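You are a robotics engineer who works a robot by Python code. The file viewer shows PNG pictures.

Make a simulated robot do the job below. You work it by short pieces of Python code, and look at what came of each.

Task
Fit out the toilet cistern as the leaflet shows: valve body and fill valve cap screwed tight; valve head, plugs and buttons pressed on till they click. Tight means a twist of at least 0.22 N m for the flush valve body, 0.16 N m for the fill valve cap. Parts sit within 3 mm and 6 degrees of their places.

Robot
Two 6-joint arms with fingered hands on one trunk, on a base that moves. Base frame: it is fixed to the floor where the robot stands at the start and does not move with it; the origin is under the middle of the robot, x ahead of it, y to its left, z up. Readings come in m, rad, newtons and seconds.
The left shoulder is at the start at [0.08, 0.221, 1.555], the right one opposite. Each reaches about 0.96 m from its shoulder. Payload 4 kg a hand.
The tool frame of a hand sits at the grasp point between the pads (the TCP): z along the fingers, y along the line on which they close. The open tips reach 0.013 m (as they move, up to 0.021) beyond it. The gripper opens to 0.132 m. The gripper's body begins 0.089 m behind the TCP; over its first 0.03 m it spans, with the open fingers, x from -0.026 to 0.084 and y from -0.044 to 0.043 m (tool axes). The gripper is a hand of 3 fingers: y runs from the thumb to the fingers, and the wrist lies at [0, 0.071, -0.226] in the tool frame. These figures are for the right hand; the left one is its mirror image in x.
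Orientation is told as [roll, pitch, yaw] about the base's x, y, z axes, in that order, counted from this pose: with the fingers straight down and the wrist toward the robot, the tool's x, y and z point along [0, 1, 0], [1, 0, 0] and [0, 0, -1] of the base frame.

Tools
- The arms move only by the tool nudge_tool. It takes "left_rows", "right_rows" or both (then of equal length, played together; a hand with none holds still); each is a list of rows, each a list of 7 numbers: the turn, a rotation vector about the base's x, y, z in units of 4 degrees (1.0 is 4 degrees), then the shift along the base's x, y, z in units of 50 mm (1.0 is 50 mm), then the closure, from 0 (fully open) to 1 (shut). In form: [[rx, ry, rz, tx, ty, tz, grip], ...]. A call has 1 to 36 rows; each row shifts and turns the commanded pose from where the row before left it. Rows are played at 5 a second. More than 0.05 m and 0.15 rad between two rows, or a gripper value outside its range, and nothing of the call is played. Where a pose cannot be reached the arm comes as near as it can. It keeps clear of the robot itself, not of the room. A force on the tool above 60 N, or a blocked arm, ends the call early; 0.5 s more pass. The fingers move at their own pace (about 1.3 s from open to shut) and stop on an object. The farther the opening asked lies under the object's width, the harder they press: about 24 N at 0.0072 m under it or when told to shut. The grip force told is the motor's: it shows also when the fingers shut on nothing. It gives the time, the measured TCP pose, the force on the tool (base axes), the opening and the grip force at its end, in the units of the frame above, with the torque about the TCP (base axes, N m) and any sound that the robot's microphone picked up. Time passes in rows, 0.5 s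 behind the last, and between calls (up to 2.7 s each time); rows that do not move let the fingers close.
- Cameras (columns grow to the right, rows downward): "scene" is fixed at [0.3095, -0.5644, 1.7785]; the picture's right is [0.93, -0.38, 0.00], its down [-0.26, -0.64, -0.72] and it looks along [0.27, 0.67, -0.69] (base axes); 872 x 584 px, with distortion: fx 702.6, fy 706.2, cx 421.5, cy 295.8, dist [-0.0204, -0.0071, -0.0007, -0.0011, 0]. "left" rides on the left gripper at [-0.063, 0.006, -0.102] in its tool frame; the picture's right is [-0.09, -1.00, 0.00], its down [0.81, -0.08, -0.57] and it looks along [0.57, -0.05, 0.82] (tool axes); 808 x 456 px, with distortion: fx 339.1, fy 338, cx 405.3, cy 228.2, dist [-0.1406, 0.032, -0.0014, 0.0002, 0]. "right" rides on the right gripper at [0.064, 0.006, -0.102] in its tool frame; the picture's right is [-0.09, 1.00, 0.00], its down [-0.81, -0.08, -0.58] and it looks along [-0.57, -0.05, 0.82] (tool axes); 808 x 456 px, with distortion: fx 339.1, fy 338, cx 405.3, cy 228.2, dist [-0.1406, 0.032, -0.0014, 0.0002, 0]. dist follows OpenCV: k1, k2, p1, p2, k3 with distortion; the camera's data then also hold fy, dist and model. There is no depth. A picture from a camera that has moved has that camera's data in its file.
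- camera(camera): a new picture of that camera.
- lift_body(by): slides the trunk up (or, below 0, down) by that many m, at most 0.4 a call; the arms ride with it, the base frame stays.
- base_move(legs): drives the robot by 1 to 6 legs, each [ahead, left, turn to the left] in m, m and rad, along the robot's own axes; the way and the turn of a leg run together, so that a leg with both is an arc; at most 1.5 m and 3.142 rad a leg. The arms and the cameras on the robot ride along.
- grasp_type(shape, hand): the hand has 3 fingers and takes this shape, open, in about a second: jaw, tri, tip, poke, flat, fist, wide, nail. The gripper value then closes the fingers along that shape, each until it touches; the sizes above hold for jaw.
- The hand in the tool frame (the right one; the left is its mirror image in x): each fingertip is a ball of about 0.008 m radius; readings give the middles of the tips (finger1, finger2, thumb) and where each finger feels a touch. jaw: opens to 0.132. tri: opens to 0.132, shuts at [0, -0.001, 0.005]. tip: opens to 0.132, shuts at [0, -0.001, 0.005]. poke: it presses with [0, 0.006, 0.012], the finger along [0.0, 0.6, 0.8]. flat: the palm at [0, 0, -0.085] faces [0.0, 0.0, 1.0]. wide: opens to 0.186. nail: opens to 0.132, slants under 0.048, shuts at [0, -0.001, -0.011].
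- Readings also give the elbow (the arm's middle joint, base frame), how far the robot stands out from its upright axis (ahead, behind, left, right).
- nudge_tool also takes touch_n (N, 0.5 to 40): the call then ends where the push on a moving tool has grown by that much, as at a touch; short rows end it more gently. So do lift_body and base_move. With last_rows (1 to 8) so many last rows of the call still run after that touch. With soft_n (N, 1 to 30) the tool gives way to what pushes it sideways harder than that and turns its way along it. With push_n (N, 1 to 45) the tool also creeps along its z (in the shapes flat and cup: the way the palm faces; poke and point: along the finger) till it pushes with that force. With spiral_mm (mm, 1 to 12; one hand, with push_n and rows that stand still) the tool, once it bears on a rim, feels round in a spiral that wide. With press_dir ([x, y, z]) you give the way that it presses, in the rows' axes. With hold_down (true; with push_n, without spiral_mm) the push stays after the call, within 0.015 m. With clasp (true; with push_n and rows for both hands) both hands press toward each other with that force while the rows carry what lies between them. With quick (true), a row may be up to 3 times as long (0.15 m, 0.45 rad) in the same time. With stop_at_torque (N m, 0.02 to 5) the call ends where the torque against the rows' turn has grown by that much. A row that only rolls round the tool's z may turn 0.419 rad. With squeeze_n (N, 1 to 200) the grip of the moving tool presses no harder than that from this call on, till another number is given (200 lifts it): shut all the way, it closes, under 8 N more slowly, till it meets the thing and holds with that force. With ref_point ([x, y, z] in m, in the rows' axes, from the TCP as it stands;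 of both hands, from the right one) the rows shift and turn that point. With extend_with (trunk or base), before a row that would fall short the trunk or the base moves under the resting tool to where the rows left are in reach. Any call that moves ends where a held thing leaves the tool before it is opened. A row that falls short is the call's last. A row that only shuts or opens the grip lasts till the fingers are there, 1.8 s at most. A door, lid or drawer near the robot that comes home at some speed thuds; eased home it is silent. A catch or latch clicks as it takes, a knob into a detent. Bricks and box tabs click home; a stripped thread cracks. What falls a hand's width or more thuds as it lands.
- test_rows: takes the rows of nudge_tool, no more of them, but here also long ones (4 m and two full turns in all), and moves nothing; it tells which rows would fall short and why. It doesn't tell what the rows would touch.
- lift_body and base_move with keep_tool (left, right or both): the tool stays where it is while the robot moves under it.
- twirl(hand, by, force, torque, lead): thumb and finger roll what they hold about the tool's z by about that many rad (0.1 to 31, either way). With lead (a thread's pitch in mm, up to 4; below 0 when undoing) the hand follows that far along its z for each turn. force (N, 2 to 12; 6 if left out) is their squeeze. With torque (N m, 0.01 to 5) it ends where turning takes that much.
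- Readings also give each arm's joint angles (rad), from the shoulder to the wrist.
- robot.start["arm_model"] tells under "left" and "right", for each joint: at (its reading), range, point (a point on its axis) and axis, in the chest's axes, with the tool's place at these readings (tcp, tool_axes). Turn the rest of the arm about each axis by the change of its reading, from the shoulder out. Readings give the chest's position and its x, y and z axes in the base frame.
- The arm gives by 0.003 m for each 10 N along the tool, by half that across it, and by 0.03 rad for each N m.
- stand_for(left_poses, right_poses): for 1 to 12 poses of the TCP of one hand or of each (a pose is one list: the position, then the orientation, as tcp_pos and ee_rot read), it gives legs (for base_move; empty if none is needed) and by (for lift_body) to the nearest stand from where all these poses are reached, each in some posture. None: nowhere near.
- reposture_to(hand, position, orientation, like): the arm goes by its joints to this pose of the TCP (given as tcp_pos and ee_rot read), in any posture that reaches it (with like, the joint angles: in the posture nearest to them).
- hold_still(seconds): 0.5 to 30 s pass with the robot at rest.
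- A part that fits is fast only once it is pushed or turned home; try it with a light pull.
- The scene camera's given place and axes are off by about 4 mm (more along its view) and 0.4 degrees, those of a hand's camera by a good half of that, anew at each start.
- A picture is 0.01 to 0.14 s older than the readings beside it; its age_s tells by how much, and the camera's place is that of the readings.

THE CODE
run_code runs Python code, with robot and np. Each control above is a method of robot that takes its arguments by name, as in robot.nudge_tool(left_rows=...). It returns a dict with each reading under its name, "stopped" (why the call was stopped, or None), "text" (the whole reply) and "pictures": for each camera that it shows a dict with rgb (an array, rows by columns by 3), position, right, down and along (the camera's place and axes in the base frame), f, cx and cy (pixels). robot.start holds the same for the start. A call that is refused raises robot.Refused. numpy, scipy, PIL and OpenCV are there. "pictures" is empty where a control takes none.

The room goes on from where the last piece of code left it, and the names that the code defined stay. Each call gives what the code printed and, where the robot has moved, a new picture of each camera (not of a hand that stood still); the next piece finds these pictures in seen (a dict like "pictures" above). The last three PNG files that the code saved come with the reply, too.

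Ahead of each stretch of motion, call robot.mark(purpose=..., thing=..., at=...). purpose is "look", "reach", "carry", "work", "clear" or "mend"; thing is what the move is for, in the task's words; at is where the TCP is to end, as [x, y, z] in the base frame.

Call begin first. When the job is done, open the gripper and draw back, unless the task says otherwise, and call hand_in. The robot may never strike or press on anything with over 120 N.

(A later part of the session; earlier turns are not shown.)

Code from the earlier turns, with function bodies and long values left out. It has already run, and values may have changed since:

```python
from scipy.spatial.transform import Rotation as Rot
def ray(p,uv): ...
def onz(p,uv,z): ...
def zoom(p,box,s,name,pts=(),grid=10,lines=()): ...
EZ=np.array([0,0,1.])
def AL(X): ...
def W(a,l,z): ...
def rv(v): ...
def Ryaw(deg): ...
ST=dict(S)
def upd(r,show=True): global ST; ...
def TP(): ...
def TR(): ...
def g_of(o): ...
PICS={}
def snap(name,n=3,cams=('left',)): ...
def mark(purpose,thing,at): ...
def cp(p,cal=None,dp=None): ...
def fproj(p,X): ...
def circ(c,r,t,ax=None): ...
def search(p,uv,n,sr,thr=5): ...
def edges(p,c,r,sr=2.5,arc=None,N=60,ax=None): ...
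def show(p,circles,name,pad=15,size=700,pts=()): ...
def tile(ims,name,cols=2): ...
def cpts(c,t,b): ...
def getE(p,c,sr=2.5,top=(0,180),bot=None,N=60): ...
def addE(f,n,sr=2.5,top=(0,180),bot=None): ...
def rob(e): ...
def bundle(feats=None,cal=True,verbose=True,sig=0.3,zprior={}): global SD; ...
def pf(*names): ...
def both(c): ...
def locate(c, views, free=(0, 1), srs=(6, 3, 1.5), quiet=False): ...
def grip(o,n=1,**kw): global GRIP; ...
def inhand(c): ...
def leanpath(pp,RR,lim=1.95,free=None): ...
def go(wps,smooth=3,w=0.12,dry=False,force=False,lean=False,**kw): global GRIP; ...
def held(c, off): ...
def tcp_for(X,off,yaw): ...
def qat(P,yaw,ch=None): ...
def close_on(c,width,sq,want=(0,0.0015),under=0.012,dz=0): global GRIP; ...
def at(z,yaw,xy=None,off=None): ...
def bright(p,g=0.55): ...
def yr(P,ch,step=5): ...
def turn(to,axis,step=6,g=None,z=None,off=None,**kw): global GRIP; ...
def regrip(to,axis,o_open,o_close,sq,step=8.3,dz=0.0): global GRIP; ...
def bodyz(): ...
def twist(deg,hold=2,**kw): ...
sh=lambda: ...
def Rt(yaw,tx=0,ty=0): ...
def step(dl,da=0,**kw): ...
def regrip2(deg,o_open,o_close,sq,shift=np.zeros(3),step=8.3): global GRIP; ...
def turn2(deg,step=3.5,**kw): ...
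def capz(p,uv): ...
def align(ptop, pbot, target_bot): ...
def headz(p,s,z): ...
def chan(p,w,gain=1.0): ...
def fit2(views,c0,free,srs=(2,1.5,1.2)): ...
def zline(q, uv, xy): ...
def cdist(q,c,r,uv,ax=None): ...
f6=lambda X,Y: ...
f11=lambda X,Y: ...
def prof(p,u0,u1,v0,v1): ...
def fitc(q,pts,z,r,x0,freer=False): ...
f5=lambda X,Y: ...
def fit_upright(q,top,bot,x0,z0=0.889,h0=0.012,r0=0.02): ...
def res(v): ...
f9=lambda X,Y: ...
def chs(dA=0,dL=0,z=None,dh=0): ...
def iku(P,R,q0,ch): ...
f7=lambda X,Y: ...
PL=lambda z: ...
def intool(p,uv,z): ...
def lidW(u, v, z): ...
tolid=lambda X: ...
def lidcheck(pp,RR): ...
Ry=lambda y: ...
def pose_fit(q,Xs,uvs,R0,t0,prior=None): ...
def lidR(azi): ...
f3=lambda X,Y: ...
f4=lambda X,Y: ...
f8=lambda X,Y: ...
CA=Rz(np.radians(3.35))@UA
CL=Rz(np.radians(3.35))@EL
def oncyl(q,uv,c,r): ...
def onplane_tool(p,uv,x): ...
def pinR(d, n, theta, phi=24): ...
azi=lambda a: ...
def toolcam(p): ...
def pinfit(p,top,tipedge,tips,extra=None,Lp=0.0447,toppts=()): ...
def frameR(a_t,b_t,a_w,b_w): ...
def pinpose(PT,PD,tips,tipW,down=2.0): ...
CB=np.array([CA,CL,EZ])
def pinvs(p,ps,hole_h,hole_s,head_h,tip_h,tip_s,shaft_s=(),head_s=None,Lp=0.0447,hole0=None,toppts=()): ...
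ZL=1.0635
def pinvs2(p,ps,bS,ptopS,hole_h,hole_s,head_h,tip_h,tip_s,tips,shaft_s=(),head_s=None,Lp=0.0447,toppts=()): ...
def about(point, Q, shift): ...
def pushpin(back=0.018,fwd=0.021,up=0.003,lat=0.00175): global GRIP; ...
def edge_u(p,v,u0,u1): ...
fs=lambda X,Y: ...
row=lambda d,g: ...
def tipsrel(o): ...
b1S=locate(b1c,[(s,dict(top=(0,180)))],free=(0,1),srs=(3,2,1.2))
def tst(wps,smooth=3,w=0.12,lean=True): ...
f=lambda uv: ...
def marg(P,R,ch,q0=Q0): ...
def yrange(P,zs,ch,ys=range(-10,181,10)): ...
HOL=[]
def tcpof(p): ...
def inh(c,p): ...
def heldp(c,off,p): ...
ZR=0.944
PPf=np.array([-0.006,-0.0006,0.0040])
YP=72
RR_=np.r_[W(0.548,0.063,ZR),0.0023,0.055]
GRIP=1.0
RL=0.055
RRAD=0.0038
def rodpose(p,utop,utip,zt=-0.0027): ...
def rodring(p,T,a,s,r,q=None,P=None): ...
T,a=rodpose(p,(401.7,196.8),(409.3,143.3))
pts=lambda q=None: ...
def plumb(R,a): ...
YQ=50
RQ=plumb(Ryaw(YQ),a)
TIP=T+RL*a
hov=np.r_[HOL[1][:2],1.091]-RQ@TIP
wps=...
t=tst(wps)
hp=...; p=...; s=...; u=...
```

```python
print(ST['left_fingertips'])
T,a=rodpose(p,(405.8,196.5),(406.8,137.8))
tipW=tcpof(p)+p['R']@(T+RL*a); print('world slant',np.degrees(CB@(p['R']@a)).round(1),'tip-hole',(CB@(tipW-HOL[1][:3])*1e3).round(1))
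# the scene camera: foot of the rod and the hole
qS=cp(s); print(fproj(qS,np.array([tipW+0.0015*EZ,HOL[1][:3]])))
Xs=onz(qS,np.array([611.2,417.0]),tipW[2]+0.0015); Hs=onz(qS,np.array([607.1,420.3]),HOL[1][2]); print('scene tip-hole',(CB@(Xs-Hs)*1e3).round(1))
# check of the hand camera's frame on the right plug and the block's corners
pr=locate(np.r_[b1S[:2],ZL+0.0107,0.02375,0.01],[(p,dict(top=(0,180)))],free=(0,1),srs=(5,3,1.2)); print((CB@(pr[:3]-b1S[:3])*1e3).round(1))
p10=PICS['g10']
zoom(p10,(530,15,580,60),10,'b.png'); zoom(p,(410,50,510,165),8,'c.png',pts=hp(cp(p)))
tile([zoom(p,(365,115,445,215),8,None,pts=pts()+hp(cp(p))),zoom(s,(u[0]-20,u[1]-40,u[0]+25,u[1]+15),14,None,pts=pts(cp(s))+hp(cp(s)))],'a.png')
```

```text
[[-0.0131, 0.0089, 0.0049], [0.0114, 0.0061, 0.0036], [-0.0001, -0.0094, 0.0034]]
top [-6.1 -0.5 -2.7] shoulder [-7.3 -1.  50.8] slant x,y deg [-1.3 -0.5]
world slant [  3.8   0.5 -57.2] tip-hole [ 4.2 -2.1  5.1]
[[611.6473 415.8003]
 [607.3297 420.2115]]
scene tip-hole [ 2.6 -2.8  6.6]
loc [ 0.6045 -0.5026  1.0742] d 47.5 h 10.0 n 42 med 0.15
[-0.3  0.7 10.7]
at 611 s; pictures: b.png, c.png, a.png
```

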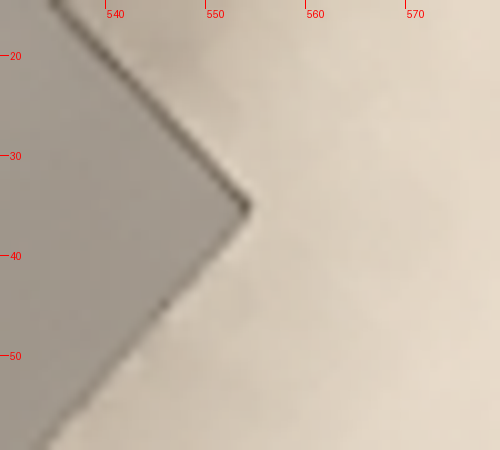

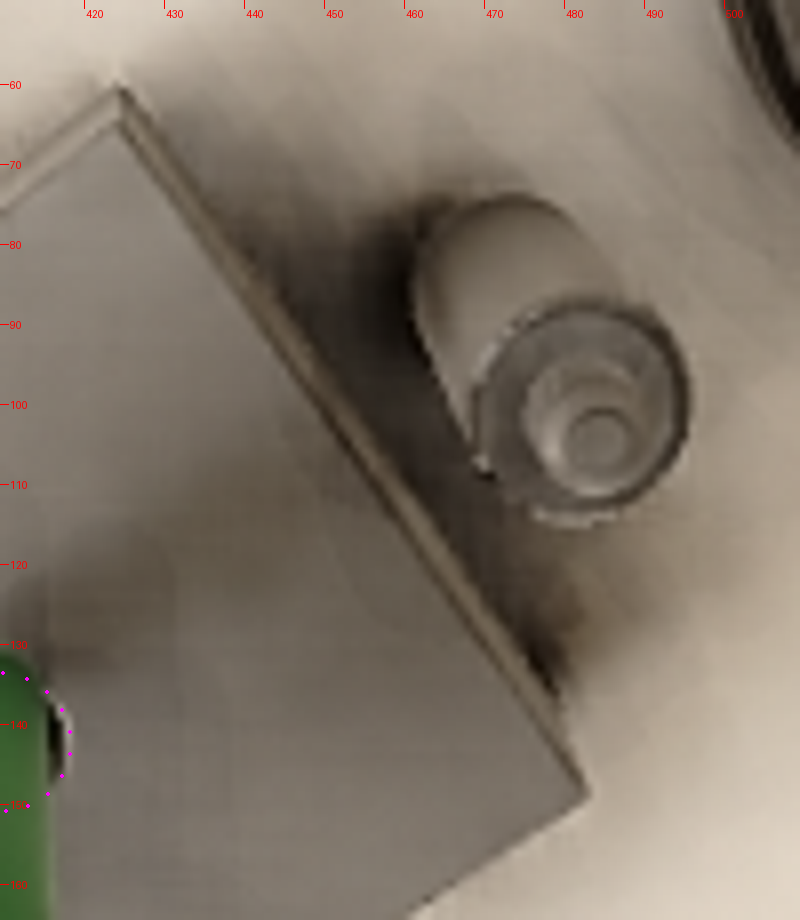

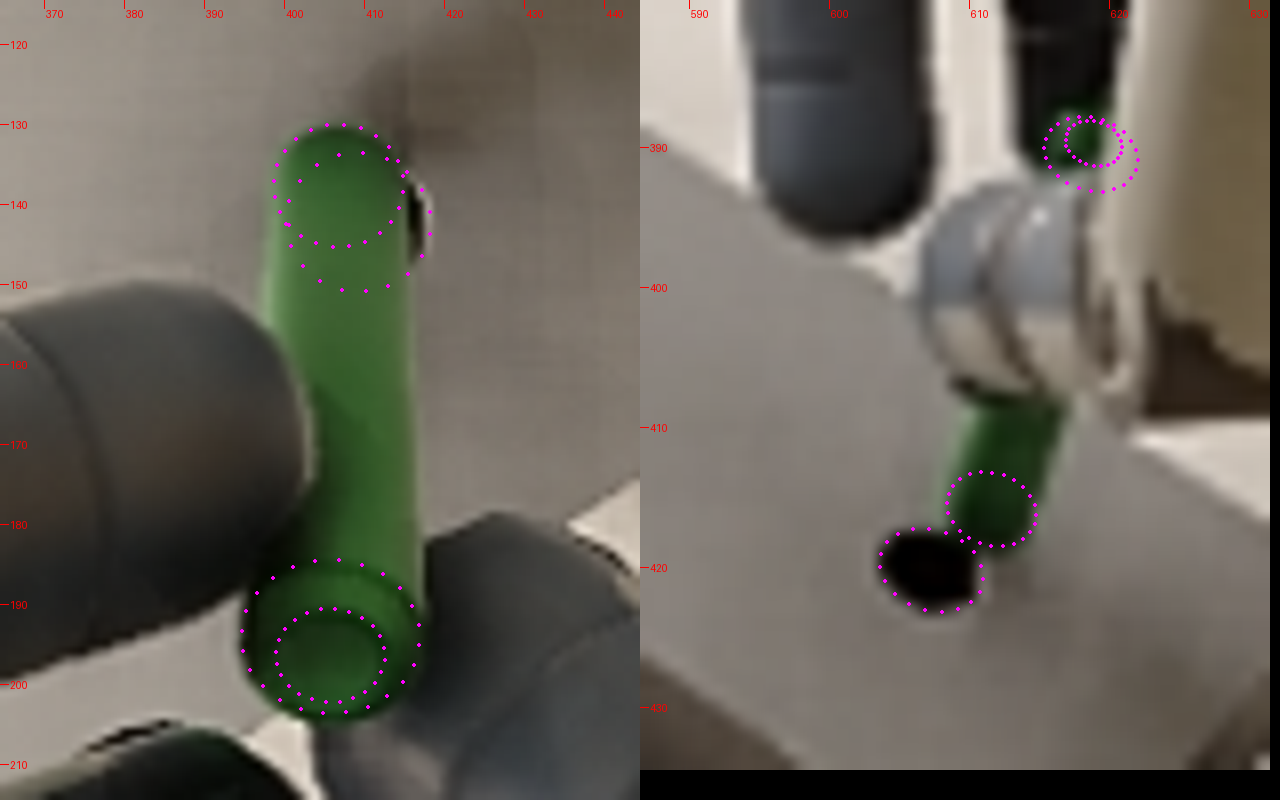

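```python
def aim(p,T,a,off,dz=0.0,steps=1):
    # turn the hand so that the rod is plumb, and shift its tip by -off
    R=p['R']; P=tcpof(p); tip=P+R@(T+RL*a); Rn=plumb(R,a); Pn=tip-off+dz*EZ-Rn@(T+RL*a)
    return [[*map(float,Rot.from_matrix(Rn@R.T).as_rotvec()/np.radians(4)/steps),*map(float,(Pn-P)/0.05/steps),GRIP]]*steps
mark('carry','green rod',np.r_[HOL[1][:2],1.102])
upd(robot.nudge_tool(left_rows=aim(p,T,a,0.0037*CA-0.0024*CL,-0.001,2)))
snap('k6',2,cams=('left','scene'))
p=PICS['k6']; s=PICS['k6_scene']
tile([zoom(p,(365,115,445,215),8,None,pts=pts()+hp(cp(p))),zoom(s,(u[0]-20,u[1]-40,u[0]+25,u[1]+15),14,None,pts=pts(cp(s))+hp(cp(s)))],'a.png')
```

```text
t 611.9 stop None | AL [ 0.595  -0.4173  1.1405] rp 1.2 -0.6 yaw 50.1 F [0.8, -0.1, -0.6] M [0.0, -0.02, 0.03] open 0.0 gf 2.4 q [-0.09  0.82  0.    0.99  0.68 -1.65  1.87] chz 1.5571
   > left_touch: [[-0.0089, 0.0033, 0.0056], -, [-0.0038, -0.004, 0.0044]]
   > left joints allow a turn about the tool's z of: [0.698, -1.047]
at 612 s; pictures: scene, a.png
```

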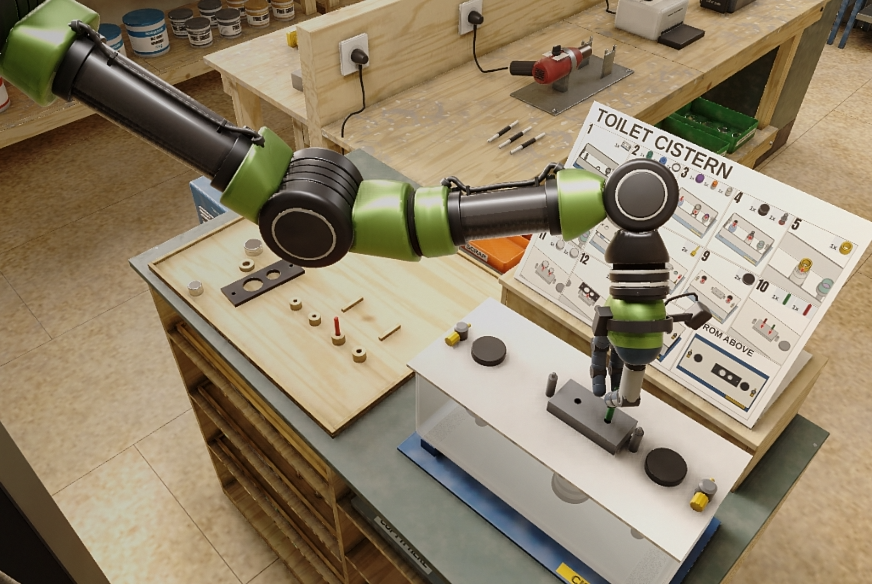

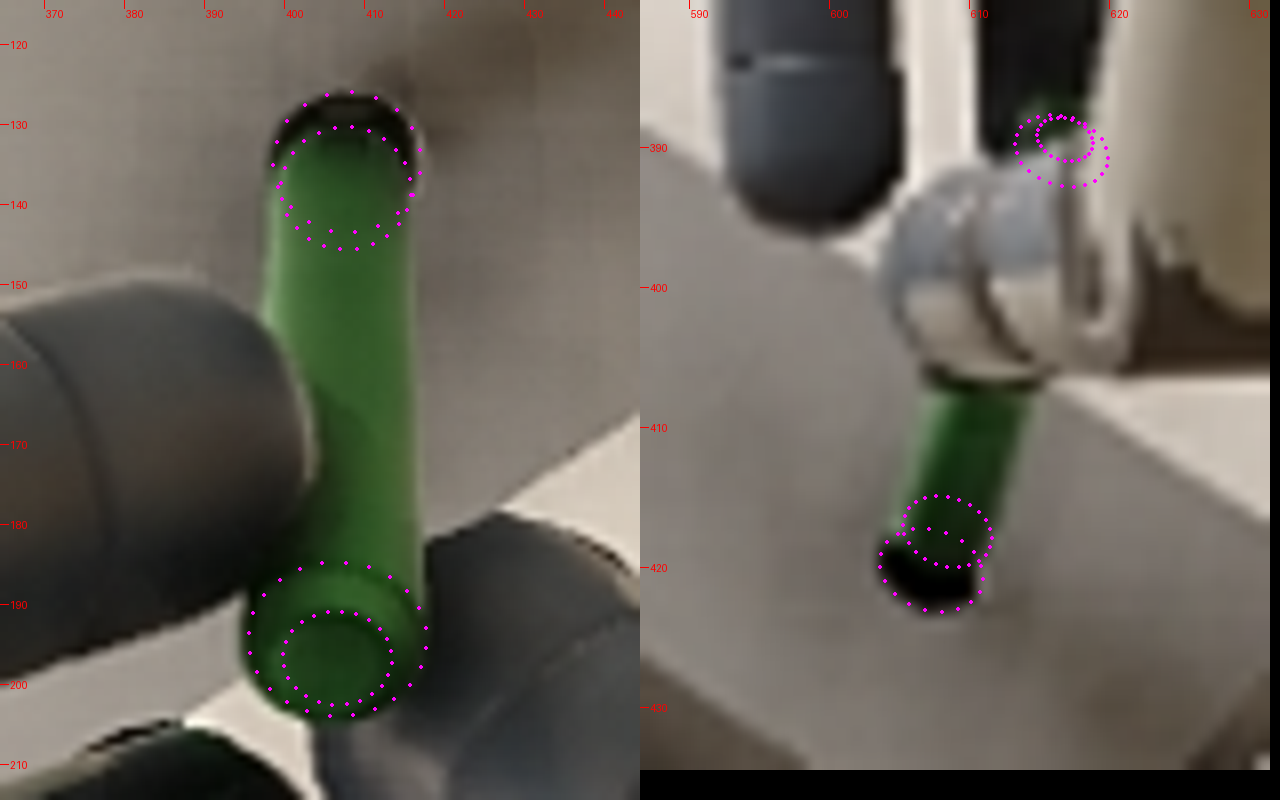

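```python
rows=[row([0,0,-0.002],1.0)]*4+[row([0,0,-0.004],1.0)]*7+[row([0,0,-0.002],1.0)]*3
r=upd(robot.nudge_tool(left_rows=rows,touch_n=2.0)); print(ST['left_fingertips'])
snap('k7',2,cams=('left','scene'))
p=PICS['k7']; s=PICS['k7_scene']
tile([zoom(p,(345,115,465,235),6,None,pts=hp(cp(p))),zoom(s,(u[0]-25,u[1]-35,u[0]+30,u[1]+20),13,None,pts=hp(cp(s)))],'a.png')
```

```text
t 615.0 stop None | AL [ 0.5959 -0.4154  1.1003] rp 1.2 -0.6 yaw 50.1 F [-0.2, 0.1, 0.6] M [-0.02, -0.01, 0.02] open 0.0 gf 2.8 q [-0.09  0.8   0.    0.89  0.68 -1.57  1.8 ] chz 1.5571
   > left_touch: [[-0.0094, 0.003, 0.0045], -, [-0.0054, -0.0042, 0.0049]]
   > left joints allow a turn about the tool's z of: [0.524, -1.047]
[[-0.0131, 0.0089, 0.0049], [0.0114, 0.0061, 0.0036], [-0.0001, -0.0094, 0.0034]]
at 615 s; pictures: scene, left, a.png
```

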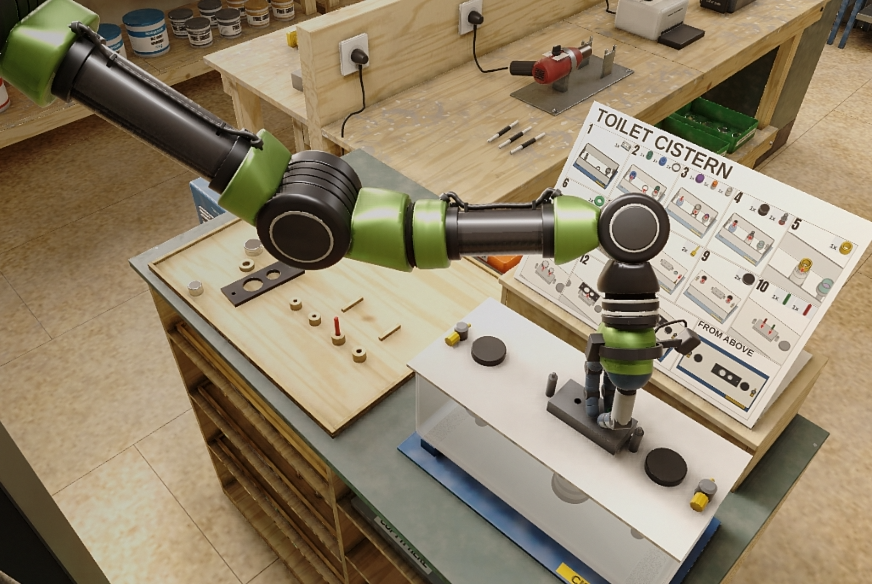

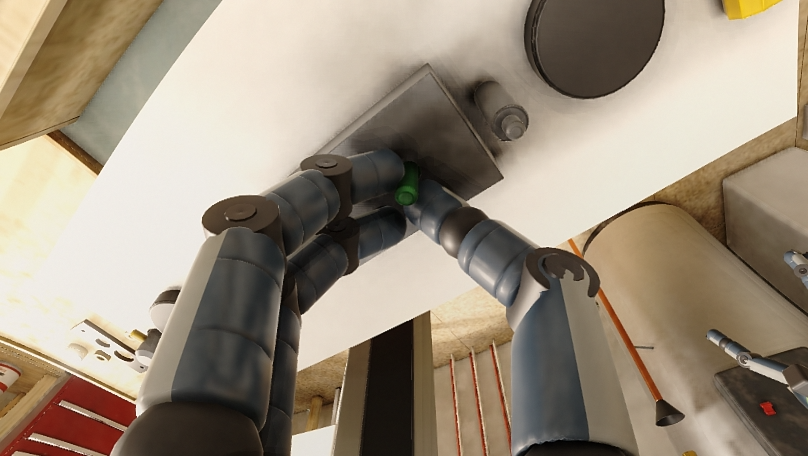

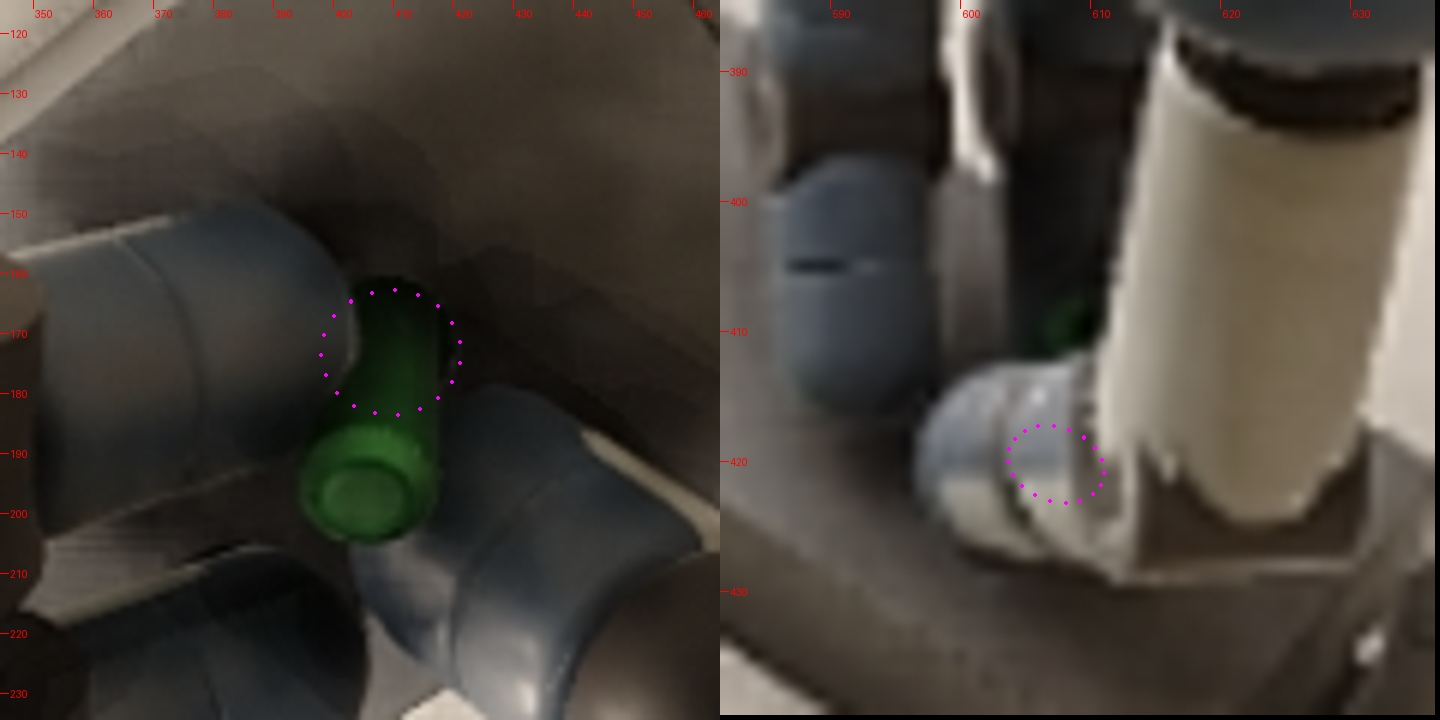

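```python
g=g_of(0.013); mark('clear','green rod',TP()+[0,0,0.03])
upd(robot.nudge_tool(left_rows=[row([0,0,0],g),row([0,0,0.012],g),row([0,0,0.016],g)])); GRIP=g
snap('k8',3,cams=('left','scene'))
p=PICS['k8']; s=PICS['k8_scene']
zs=lambda q,H:list(fproj(q,np.array([np.r_[H[:2],z] for z in (1.084,1.09,1.10,1.11)])))
tile([zoom(p,(355,110,455,210),7,None,pts=hp(cp(p))+zs(cp(p),HOL[1])),zoom(s,(u[0]-25,u[1]-35,u[0]+30,u[1]+20),13,None,pts=hp(cp(s))+zs(cp(s),HOL[1]))],'a.png')
```

```text
t 616.9 stop None | AL [ 0.5954 -0.4156  1.1278] rp 1.2 -0.6 yaw 50.1 F [0.3, -0.2, -0.9] M [-0.04, 0.04, -0.02] open 0.0126 gf 0.1 q [-0.09  0.81  0.    0.96  0.68 -1.63  1.84] chz 1.5571
   > left joints allow a turn about the tool's z of: [0.698, -1.047]
at 617 s; pictures: scene, left, a.png
```

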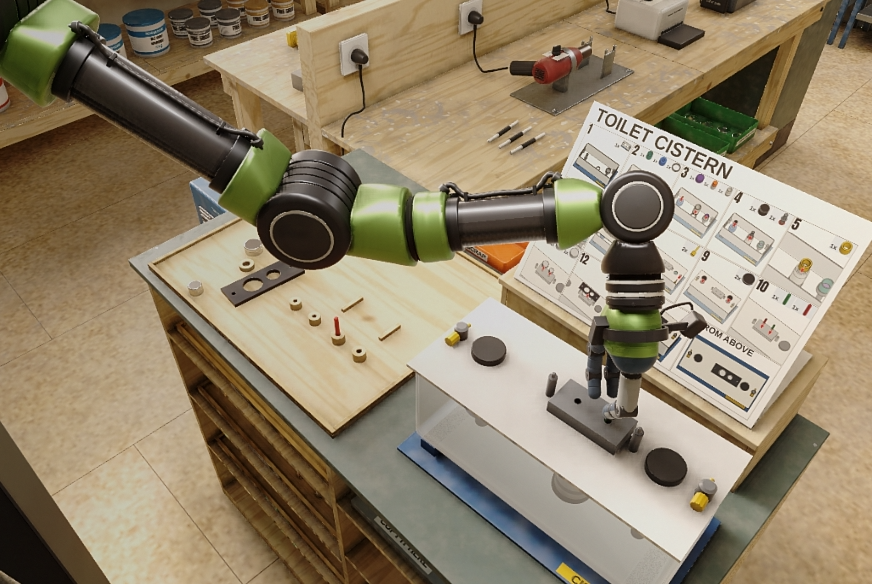

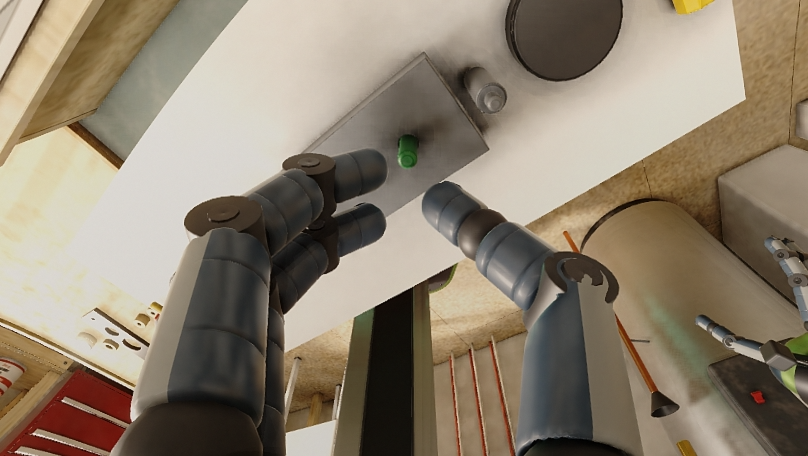

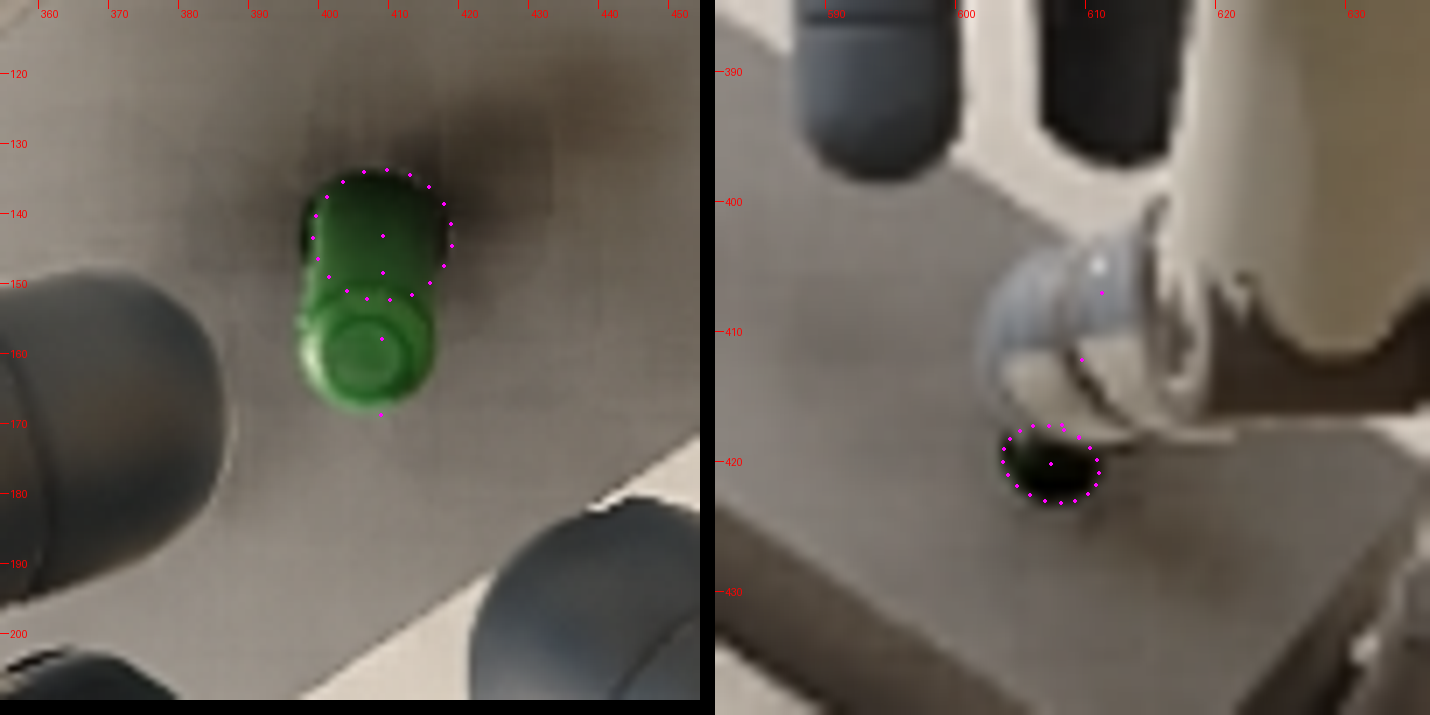

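```python
hov=tcp_for(np.r_[RR_[:2],ZR+0.02],PPf,YP)
wps=[(W(0.56,-0.35,1.13),52,None,0.035),(W(0.553,-0.10,1.12),62,None,0.045),(W(0.546,0.045,1.04),YP,g_of(0.02),0.04),(hov,YP,g_of(0.02),0.025)]
t=tst(wps)
if 'every row' in t:
    mark('reach','red rod',hov); go(wps,lean=True)
    snap('l1',3,cams=('left','scene'))
    p=PICS['l1']; q=cp(p); s=PICS['l1_scene']
    U=fproj(q,np.array([np.r_[RR_[:2],z] for z in (0.904,ZR)])); print(U)
    tile([zoom(p,(340,95,470,225),5.5,None,pts=list(U)),zoom(s,(u[0]-45,u[1]-35,u[0]+20,u[1]+20),11,None,pts=hp(cp(s))+zs(cp(s),HOL[1]))],'a.png')
```

```text
lean [0, 0, 0, 0, 0, 0, 1, 3, 6, 8, 8, 8, 6, 4, 4, 1, 0, 0]
rows 17 bad [] qmin [-0.09 -0.15  0.    0.93  0.68 -1.95  1.41] qmax [ 0.8   0.82  0.    2.13  0.78 -1.62  1.99] elbow zmin 1.181
every row is in reach
left fingertips at the last pose, as now bent (base frame): [[0.492, 0.275, 0.962], [0.468, 0.273, 0.962], [0.482, 0.244, 0.963]]
lean [0, 0, 0, 0, 0, 0, 1, 3, 6, 8, 8, 8, 6, 4, 4, 1, 0, 0]
rows 17 bad [] qmin [-0.09 -0.15  0.    0.93  0.68 -1.95  1.41] qmax [ 0.8   0.82  0.    2.13  0.78 -1.62  1.99] elbow zmin 1.181
t 620.8 stop None | AL [0.5426 0.0646 0.9674] rp 0.0 0.0 yaw 71.9 F [-0.2, 1.0, 0.3] M [-0.01, 0.02, -0.02] open 0.0195 gf 0.0 q [ 0.8  -0.13  0.    1.85  0.7  -1.9   1.41] chz 1.5556
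   > left joints allow a turn about the tool's z of: [0.175, -1.571]
[[403.1824 132.5699]
 [402.8127 165.9595]]
at 621 s; pictures: scene, left, a.png
```

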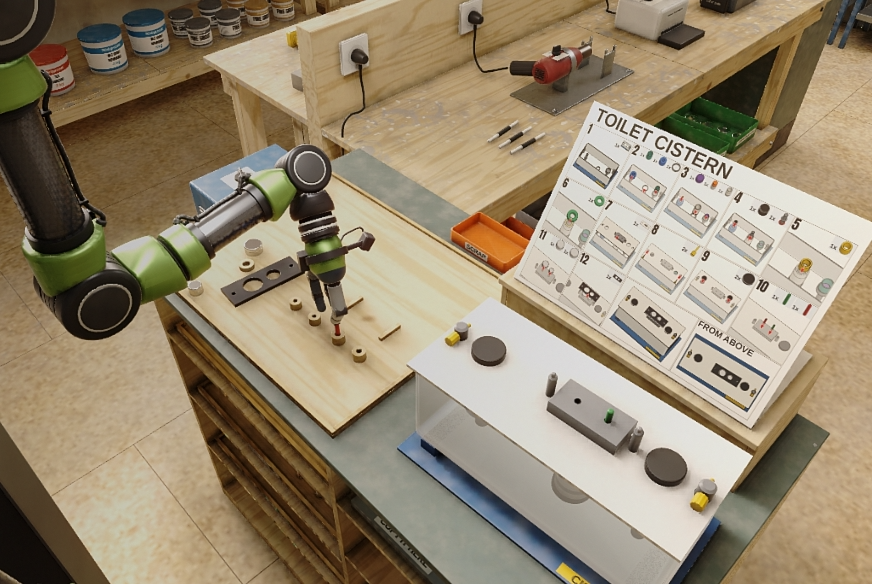

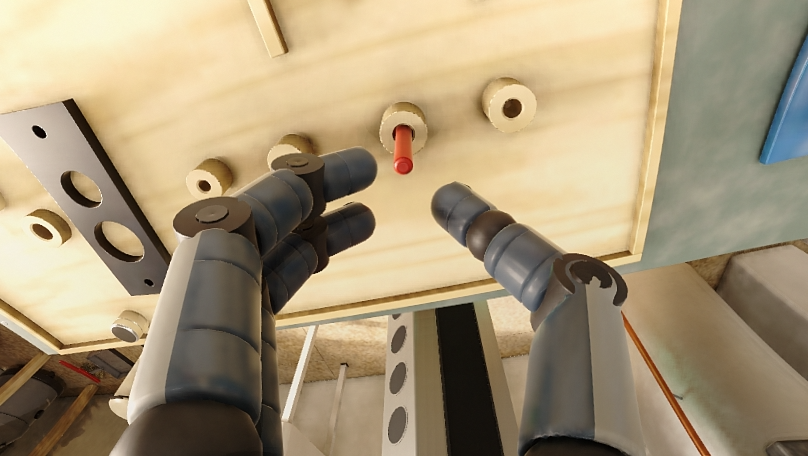

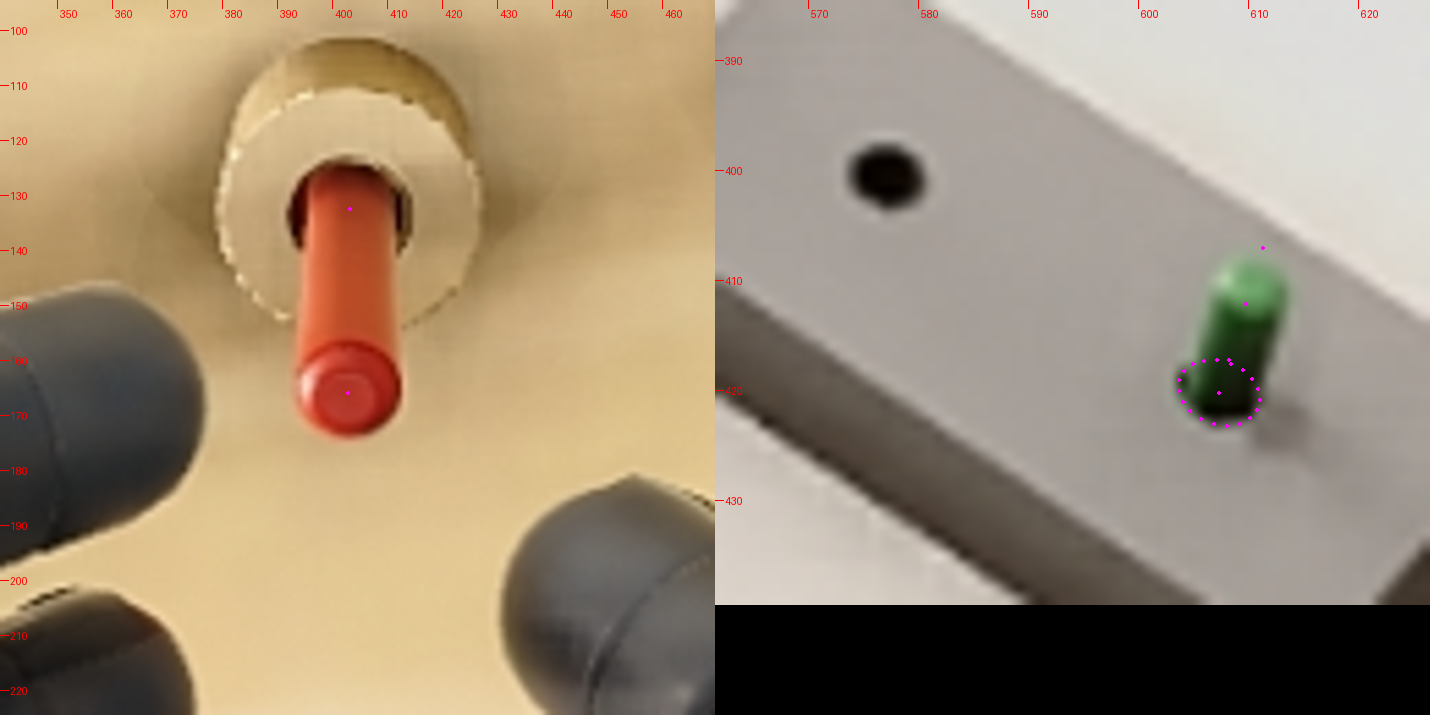

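```python
X=onz(q,np.array([402.8,166.6]),ZR); print(AL(X),inh(X,p)); RR_[:2]=X[:2]
d=X-(tcpof(p)+TR()@np.array([-0.006,-0.0003,-0.0027])); print(d)
mark('reach','red rod',TP()+d)
g=g_of(0.016)
upd(robot.nudge_tool(left_rows=[row([d[0],d[1],d[2]*0.3],g),row([0,0,d[2]*0.4],g),row([0,0,d[2]*0.3],g)])); GRIP=g
snap('l2',2)
p=PICS['l2']; q=cp(p)
U=fproj(q,np.array([np.r_[RR_[:2],z] for z in (0.904,ZR,ZR-0.0065)])); print(U,inh(X,p))
zoom(p,(330,100,480,250),6,'a.png',pts=list(U))
```

```text
[0.5479 0.0631 0.944 ] [-0.0052  0.0004  0.023 ]
[-0.0008  0.0006 -0.0257]
t 622.6 stop None | AL [0.5423 0.0656 0.941 ] rp -0.1 0.1 yaw 72.1 F [-0.2, 0.3, -0.6] M [-0.01, -0.03, 0.01] open 0.0162 gf 0.0 q [ 0.8  -0.13  0.    1.77  0.68 -1.84  1.36] chz 1.5556
   > left joints allow a turn about the tool's z of: [0.175, -1.571]
[[406.4483 153.9443]
 [406.8336 199.8969]
 [406.7569 190.6857]] [-0.0042 -0.0006 -0.0022]
at 623 s; pictures: scene, left, a.png
```

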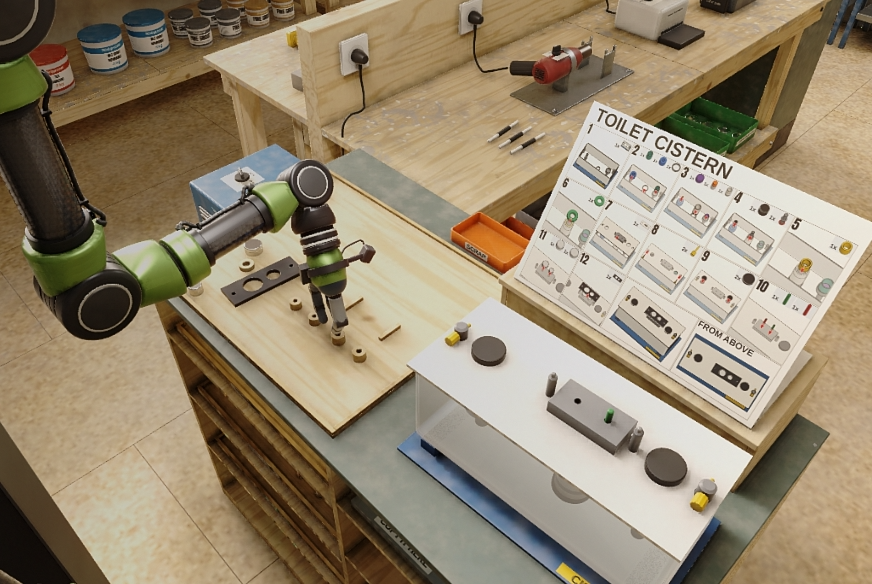

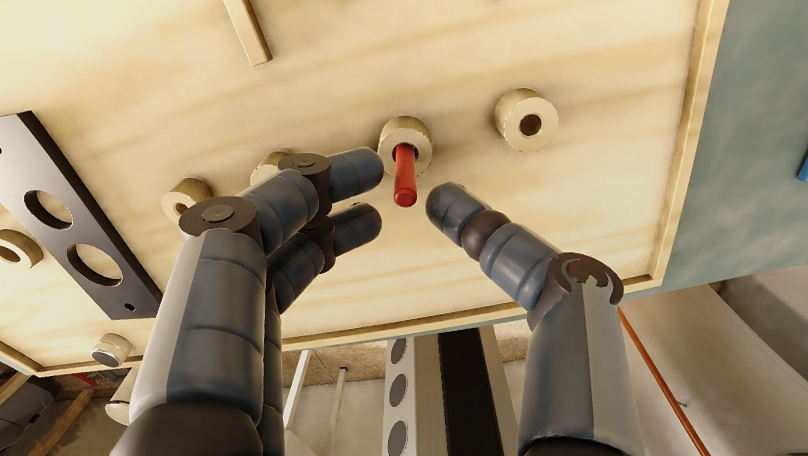

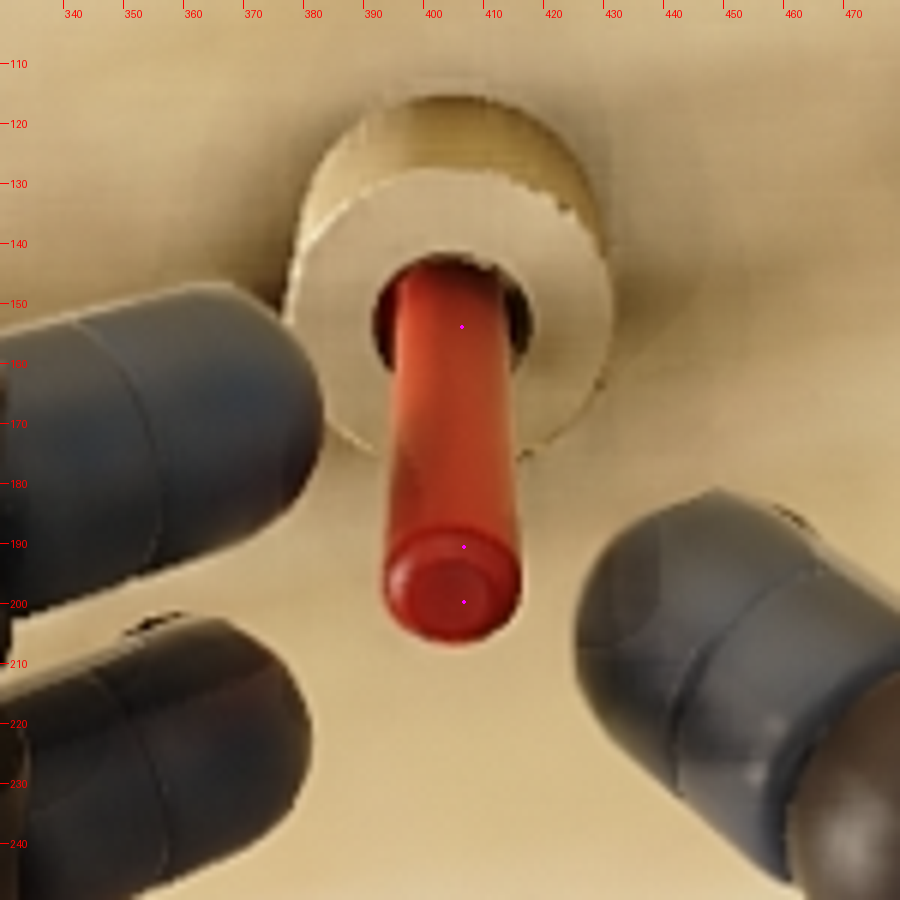

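```python
YQ=42; RQ=Ryaw(YQ); T=np.array([-0.006,-0.0002,-0.0027]); a=np.array([-0.01,-0.015,1.]); a/=np.linalg.norm(a)
hov=np.r_[HOL[0][:2],1.091]-RQ@(T+RL*a); print(AL(hov))
P=TP()
wps=[(P+[0,0,0.035],None,None,0.01),(W(0.55,0.0,1.11),68,None,0.035),(W(0.553,-0.13,1.158),58,None,0.04),(W(0.555,-0.33,1.155),RQ,None,0.04),(hov+[0,0,0.005]-0.025*CA,RQ,None,0.025),(hov,RQ,None,0.015)]
t=tst(wps)
if 'every row' in t:
    GRIP=1.0
    r=upd(robot.nudge_tool(left_rows=[row([0,0,0],1.0)],squeeze_n=6)); print(ST['left_fingertips'])
    tc=r.get('left_touch')
    if tc and tc[0] is not None and tc[2] is not None:
        wps[0]=(TP()+[0,0,0.035],None,None,0.01)
        mark('carry','red rod',hov); go(wps,lean=True)
    snap('l3',2,cams=('left','scene'))
    p=PICS['l3']; s=PICS['l3_scene']
    hp=lambda q:list(fproj(q,circ(HOL[0][:3],HOL[0][3],np.linspace(0,6.28,20))))
    u=fproj(cp(s),HOL[0][None,:3])[0]
    tile([zoom(p,(365,115,445,215),8,None,pts=pts()+hp(cp(p))),zoom(s,(u[0]-20,u[1]-40,u[0]+25,u[1]+15),14,None,pts=pts(cp(s))+hp(cp(s)))],'a.png')
```

```text
[ 0.5936 -0.3719  1.1433]
lean [0, 0, 0, 0, 0, 2, 5, 8, 12, 14, 14, 14, 14, 12, 10, 8, 4, 2, 0, 0, 0, 0, 0]
rows 22 bad [] qmin [-0.06 -0.15  0.    1.14  0.68 -1.95  1.36] qmax [ 0.8   0.73  0.    2.24  0.81 -1.81  1.89] elbow zmin 1.179
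every row is in reach
left fingertips at the last pose, as now bent (base frame): [[0.707, -0.118, 1.139], [0.685, -0.108, 1.139], [0.681, -0.142, 1.14]]
t 624.1 stop None | AL [0.5424 0.0655 0.941 ] rp -0.1 0.1 yaw 72.1 F [0.2, -0.5, 0.6] M [-0.03, -0.03, -0.03] open 0.0019 gf 6.2 q [ 0.8  -0.13  0.    1.77  0.68 -1.84  1.36] chz 1.5556
   > left_mean force: [-0.01, 0.08, 0.19]
   > left_touch: [[-0.0083, 0.0037, 0.0056], -, [-0.0032, -0.0036, 0.0038]]
   > left joints allow a turn about the tool's z of: [0.175, -1.571]
[[-0.0113, 0.0081, 0.0048], [0.0124, 0.0023, 0.0034], [-0.0006, -0.0094, 0.0033]]
lean [0, 0, 0, 0, 0, 2, 5, 8, 12, 14, 14, 14, 14, 12, 10, 8, 4, 2, 0, 0, 0, 0, 0]
rows 22 bad [] qmin [-0.06 -0.15  0.    1.14  0.68 -1.95  1.36] qmax [ 0.8   0.73  0.    2.24  0.81 -1.81  1.89] elbow zmin 1.179
t 629.0 stop None | AL [ 0.594  -0.3721  1.1433] rp 0.1 0.3 yaw 42.2 F [0.3, 0.6, -0.3] M [-0.02, 0.0, 0.0] open 0.0007 gf 5.9 q [-0.04  0.72  0.    1.17  0.73 -1.82  1.77] chz 1.557
   > left_touch: [[-0.0079, 0.0034, 0.0053], -, [-0.0036, -0.0031, 0.0037]]
   > left joints allow a turn about the tool's z of: [0.349, -1.222]
at 629 s; pictures: scene, left, a.png
```

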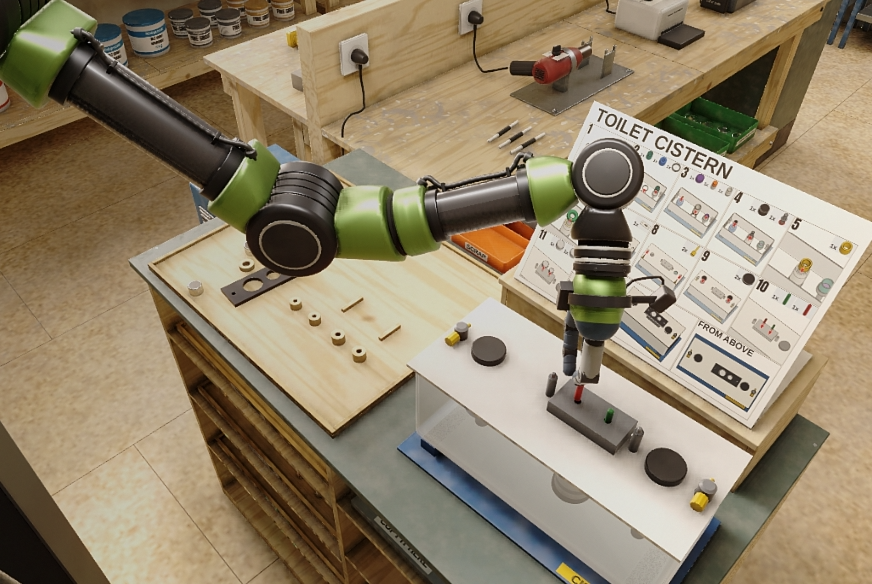

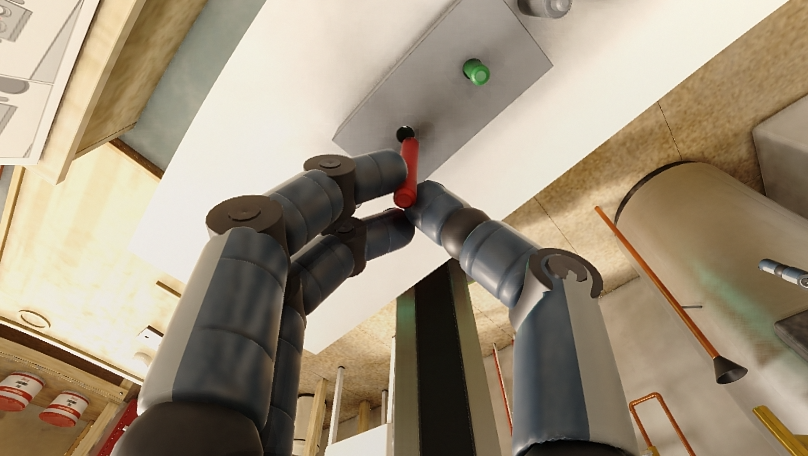

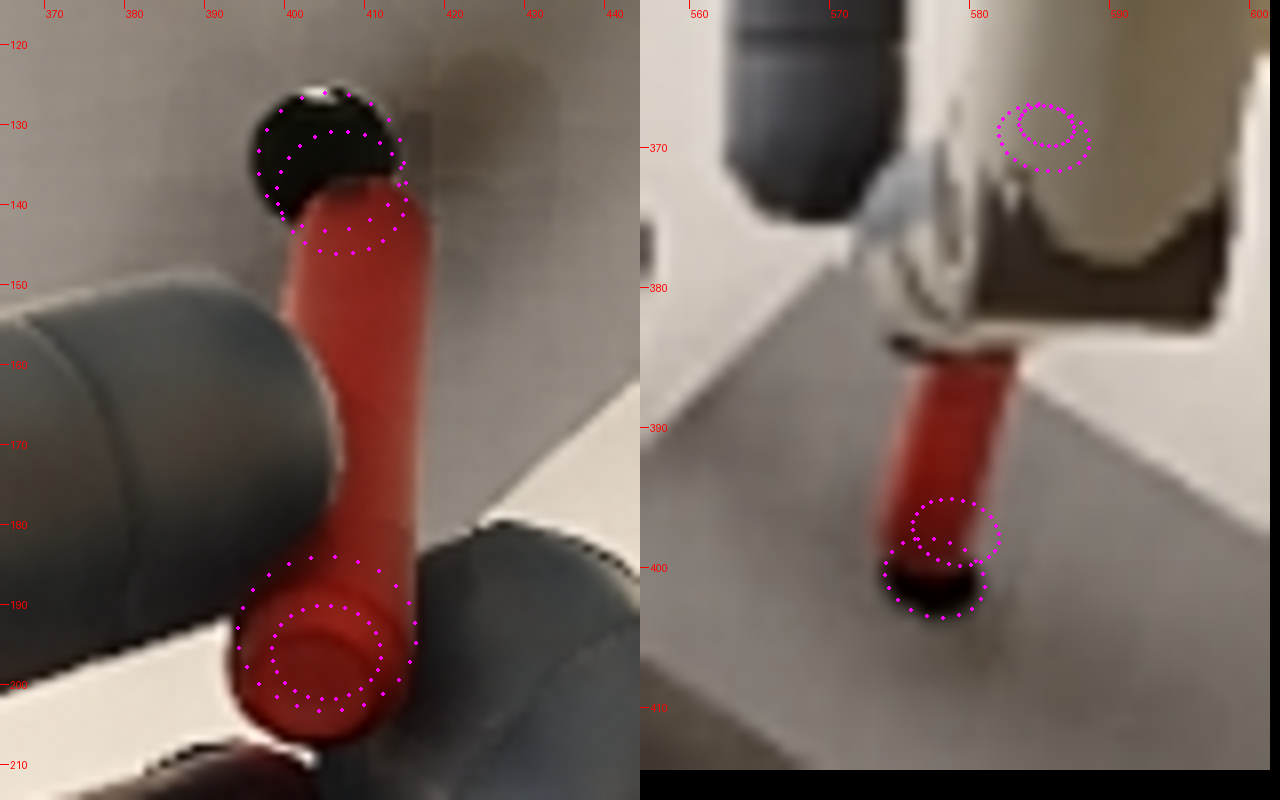

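```python
T,a=rodpose(p,(404.0,199.3),(410.2,144.2),zt=-0.003)
Hh=onz(cp(p),np.array([405.0,134.1]),HOL[0][2]); tipW=tcpof(p)+p['R']@(T+RL*a)
o1=CB@(tipW-Hh); print('world slant',np.degrees(CB@(p['R']@a)).round(1),'tip-hole',(o1*1e3).round(1))
qS=cp(s); Xs=onz(qS,np.array([576.3,398.3]),tipW[2]+0.0015); Hs=onz(qS,np.array([577.0,400.5]),HOL[0][2]); o2=CB@(Xs-Hs); print('scene tip-hole',(o2*1e3).round(1))
o=0.7*o1+0.3*o2
mark('carry','red rod',np.r_[HOL[0][:2],1.101])
upd(robot.nudge_tool(left_rows=aim(p,T,a,o[0]*CA+o[1]*CL,-0.0025,2)))
snap('l4',2,cams=('left','scene'))
p=PICS['l4']; s=PICS['l4_scene']
tile([zoom(p,(365,115,445,215),8,None,pts=pts()+hp(cp(p))),zoom(s,(u[0]-20,u[1]-40,u[0]+25,u[1]+15),14,None,pts=pts(cp(s))+hp(cp(s)))],'a.png')
```

```text
top [-4.9  0.1 -3. ] shoulder [-4.1 -2.6 50.4] slant x,y deg [ 0.9 -3. ]
world slant [ -3.2  -1.3 -57.2] tip-hole [-3.4 -0.1  6.1]
scene tip-hole [-3.5  0.1  7.6]
t 630.3 stop None | AL [ 0.5945 -0.3728  1.143 ] rp -1.0 -3.0 yaw 42.2 F [-0.3, 0.0, -0.4] M [0.0, -0.02, -0.02] open 0.0007 gf 5.8 q [-0.06  0.71  0.    1.19  0.67 -1.81  1.77] chz 1.557
   > left_touch: [[-0.0085, 0.0028, 0.0045], -, [-0.0037, -0.0025, 0.0037]]
   > left joints allow a turn about the tool's z of: [0.349, -1.222]
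at 630 s; pictures: scene, left, a.png
```

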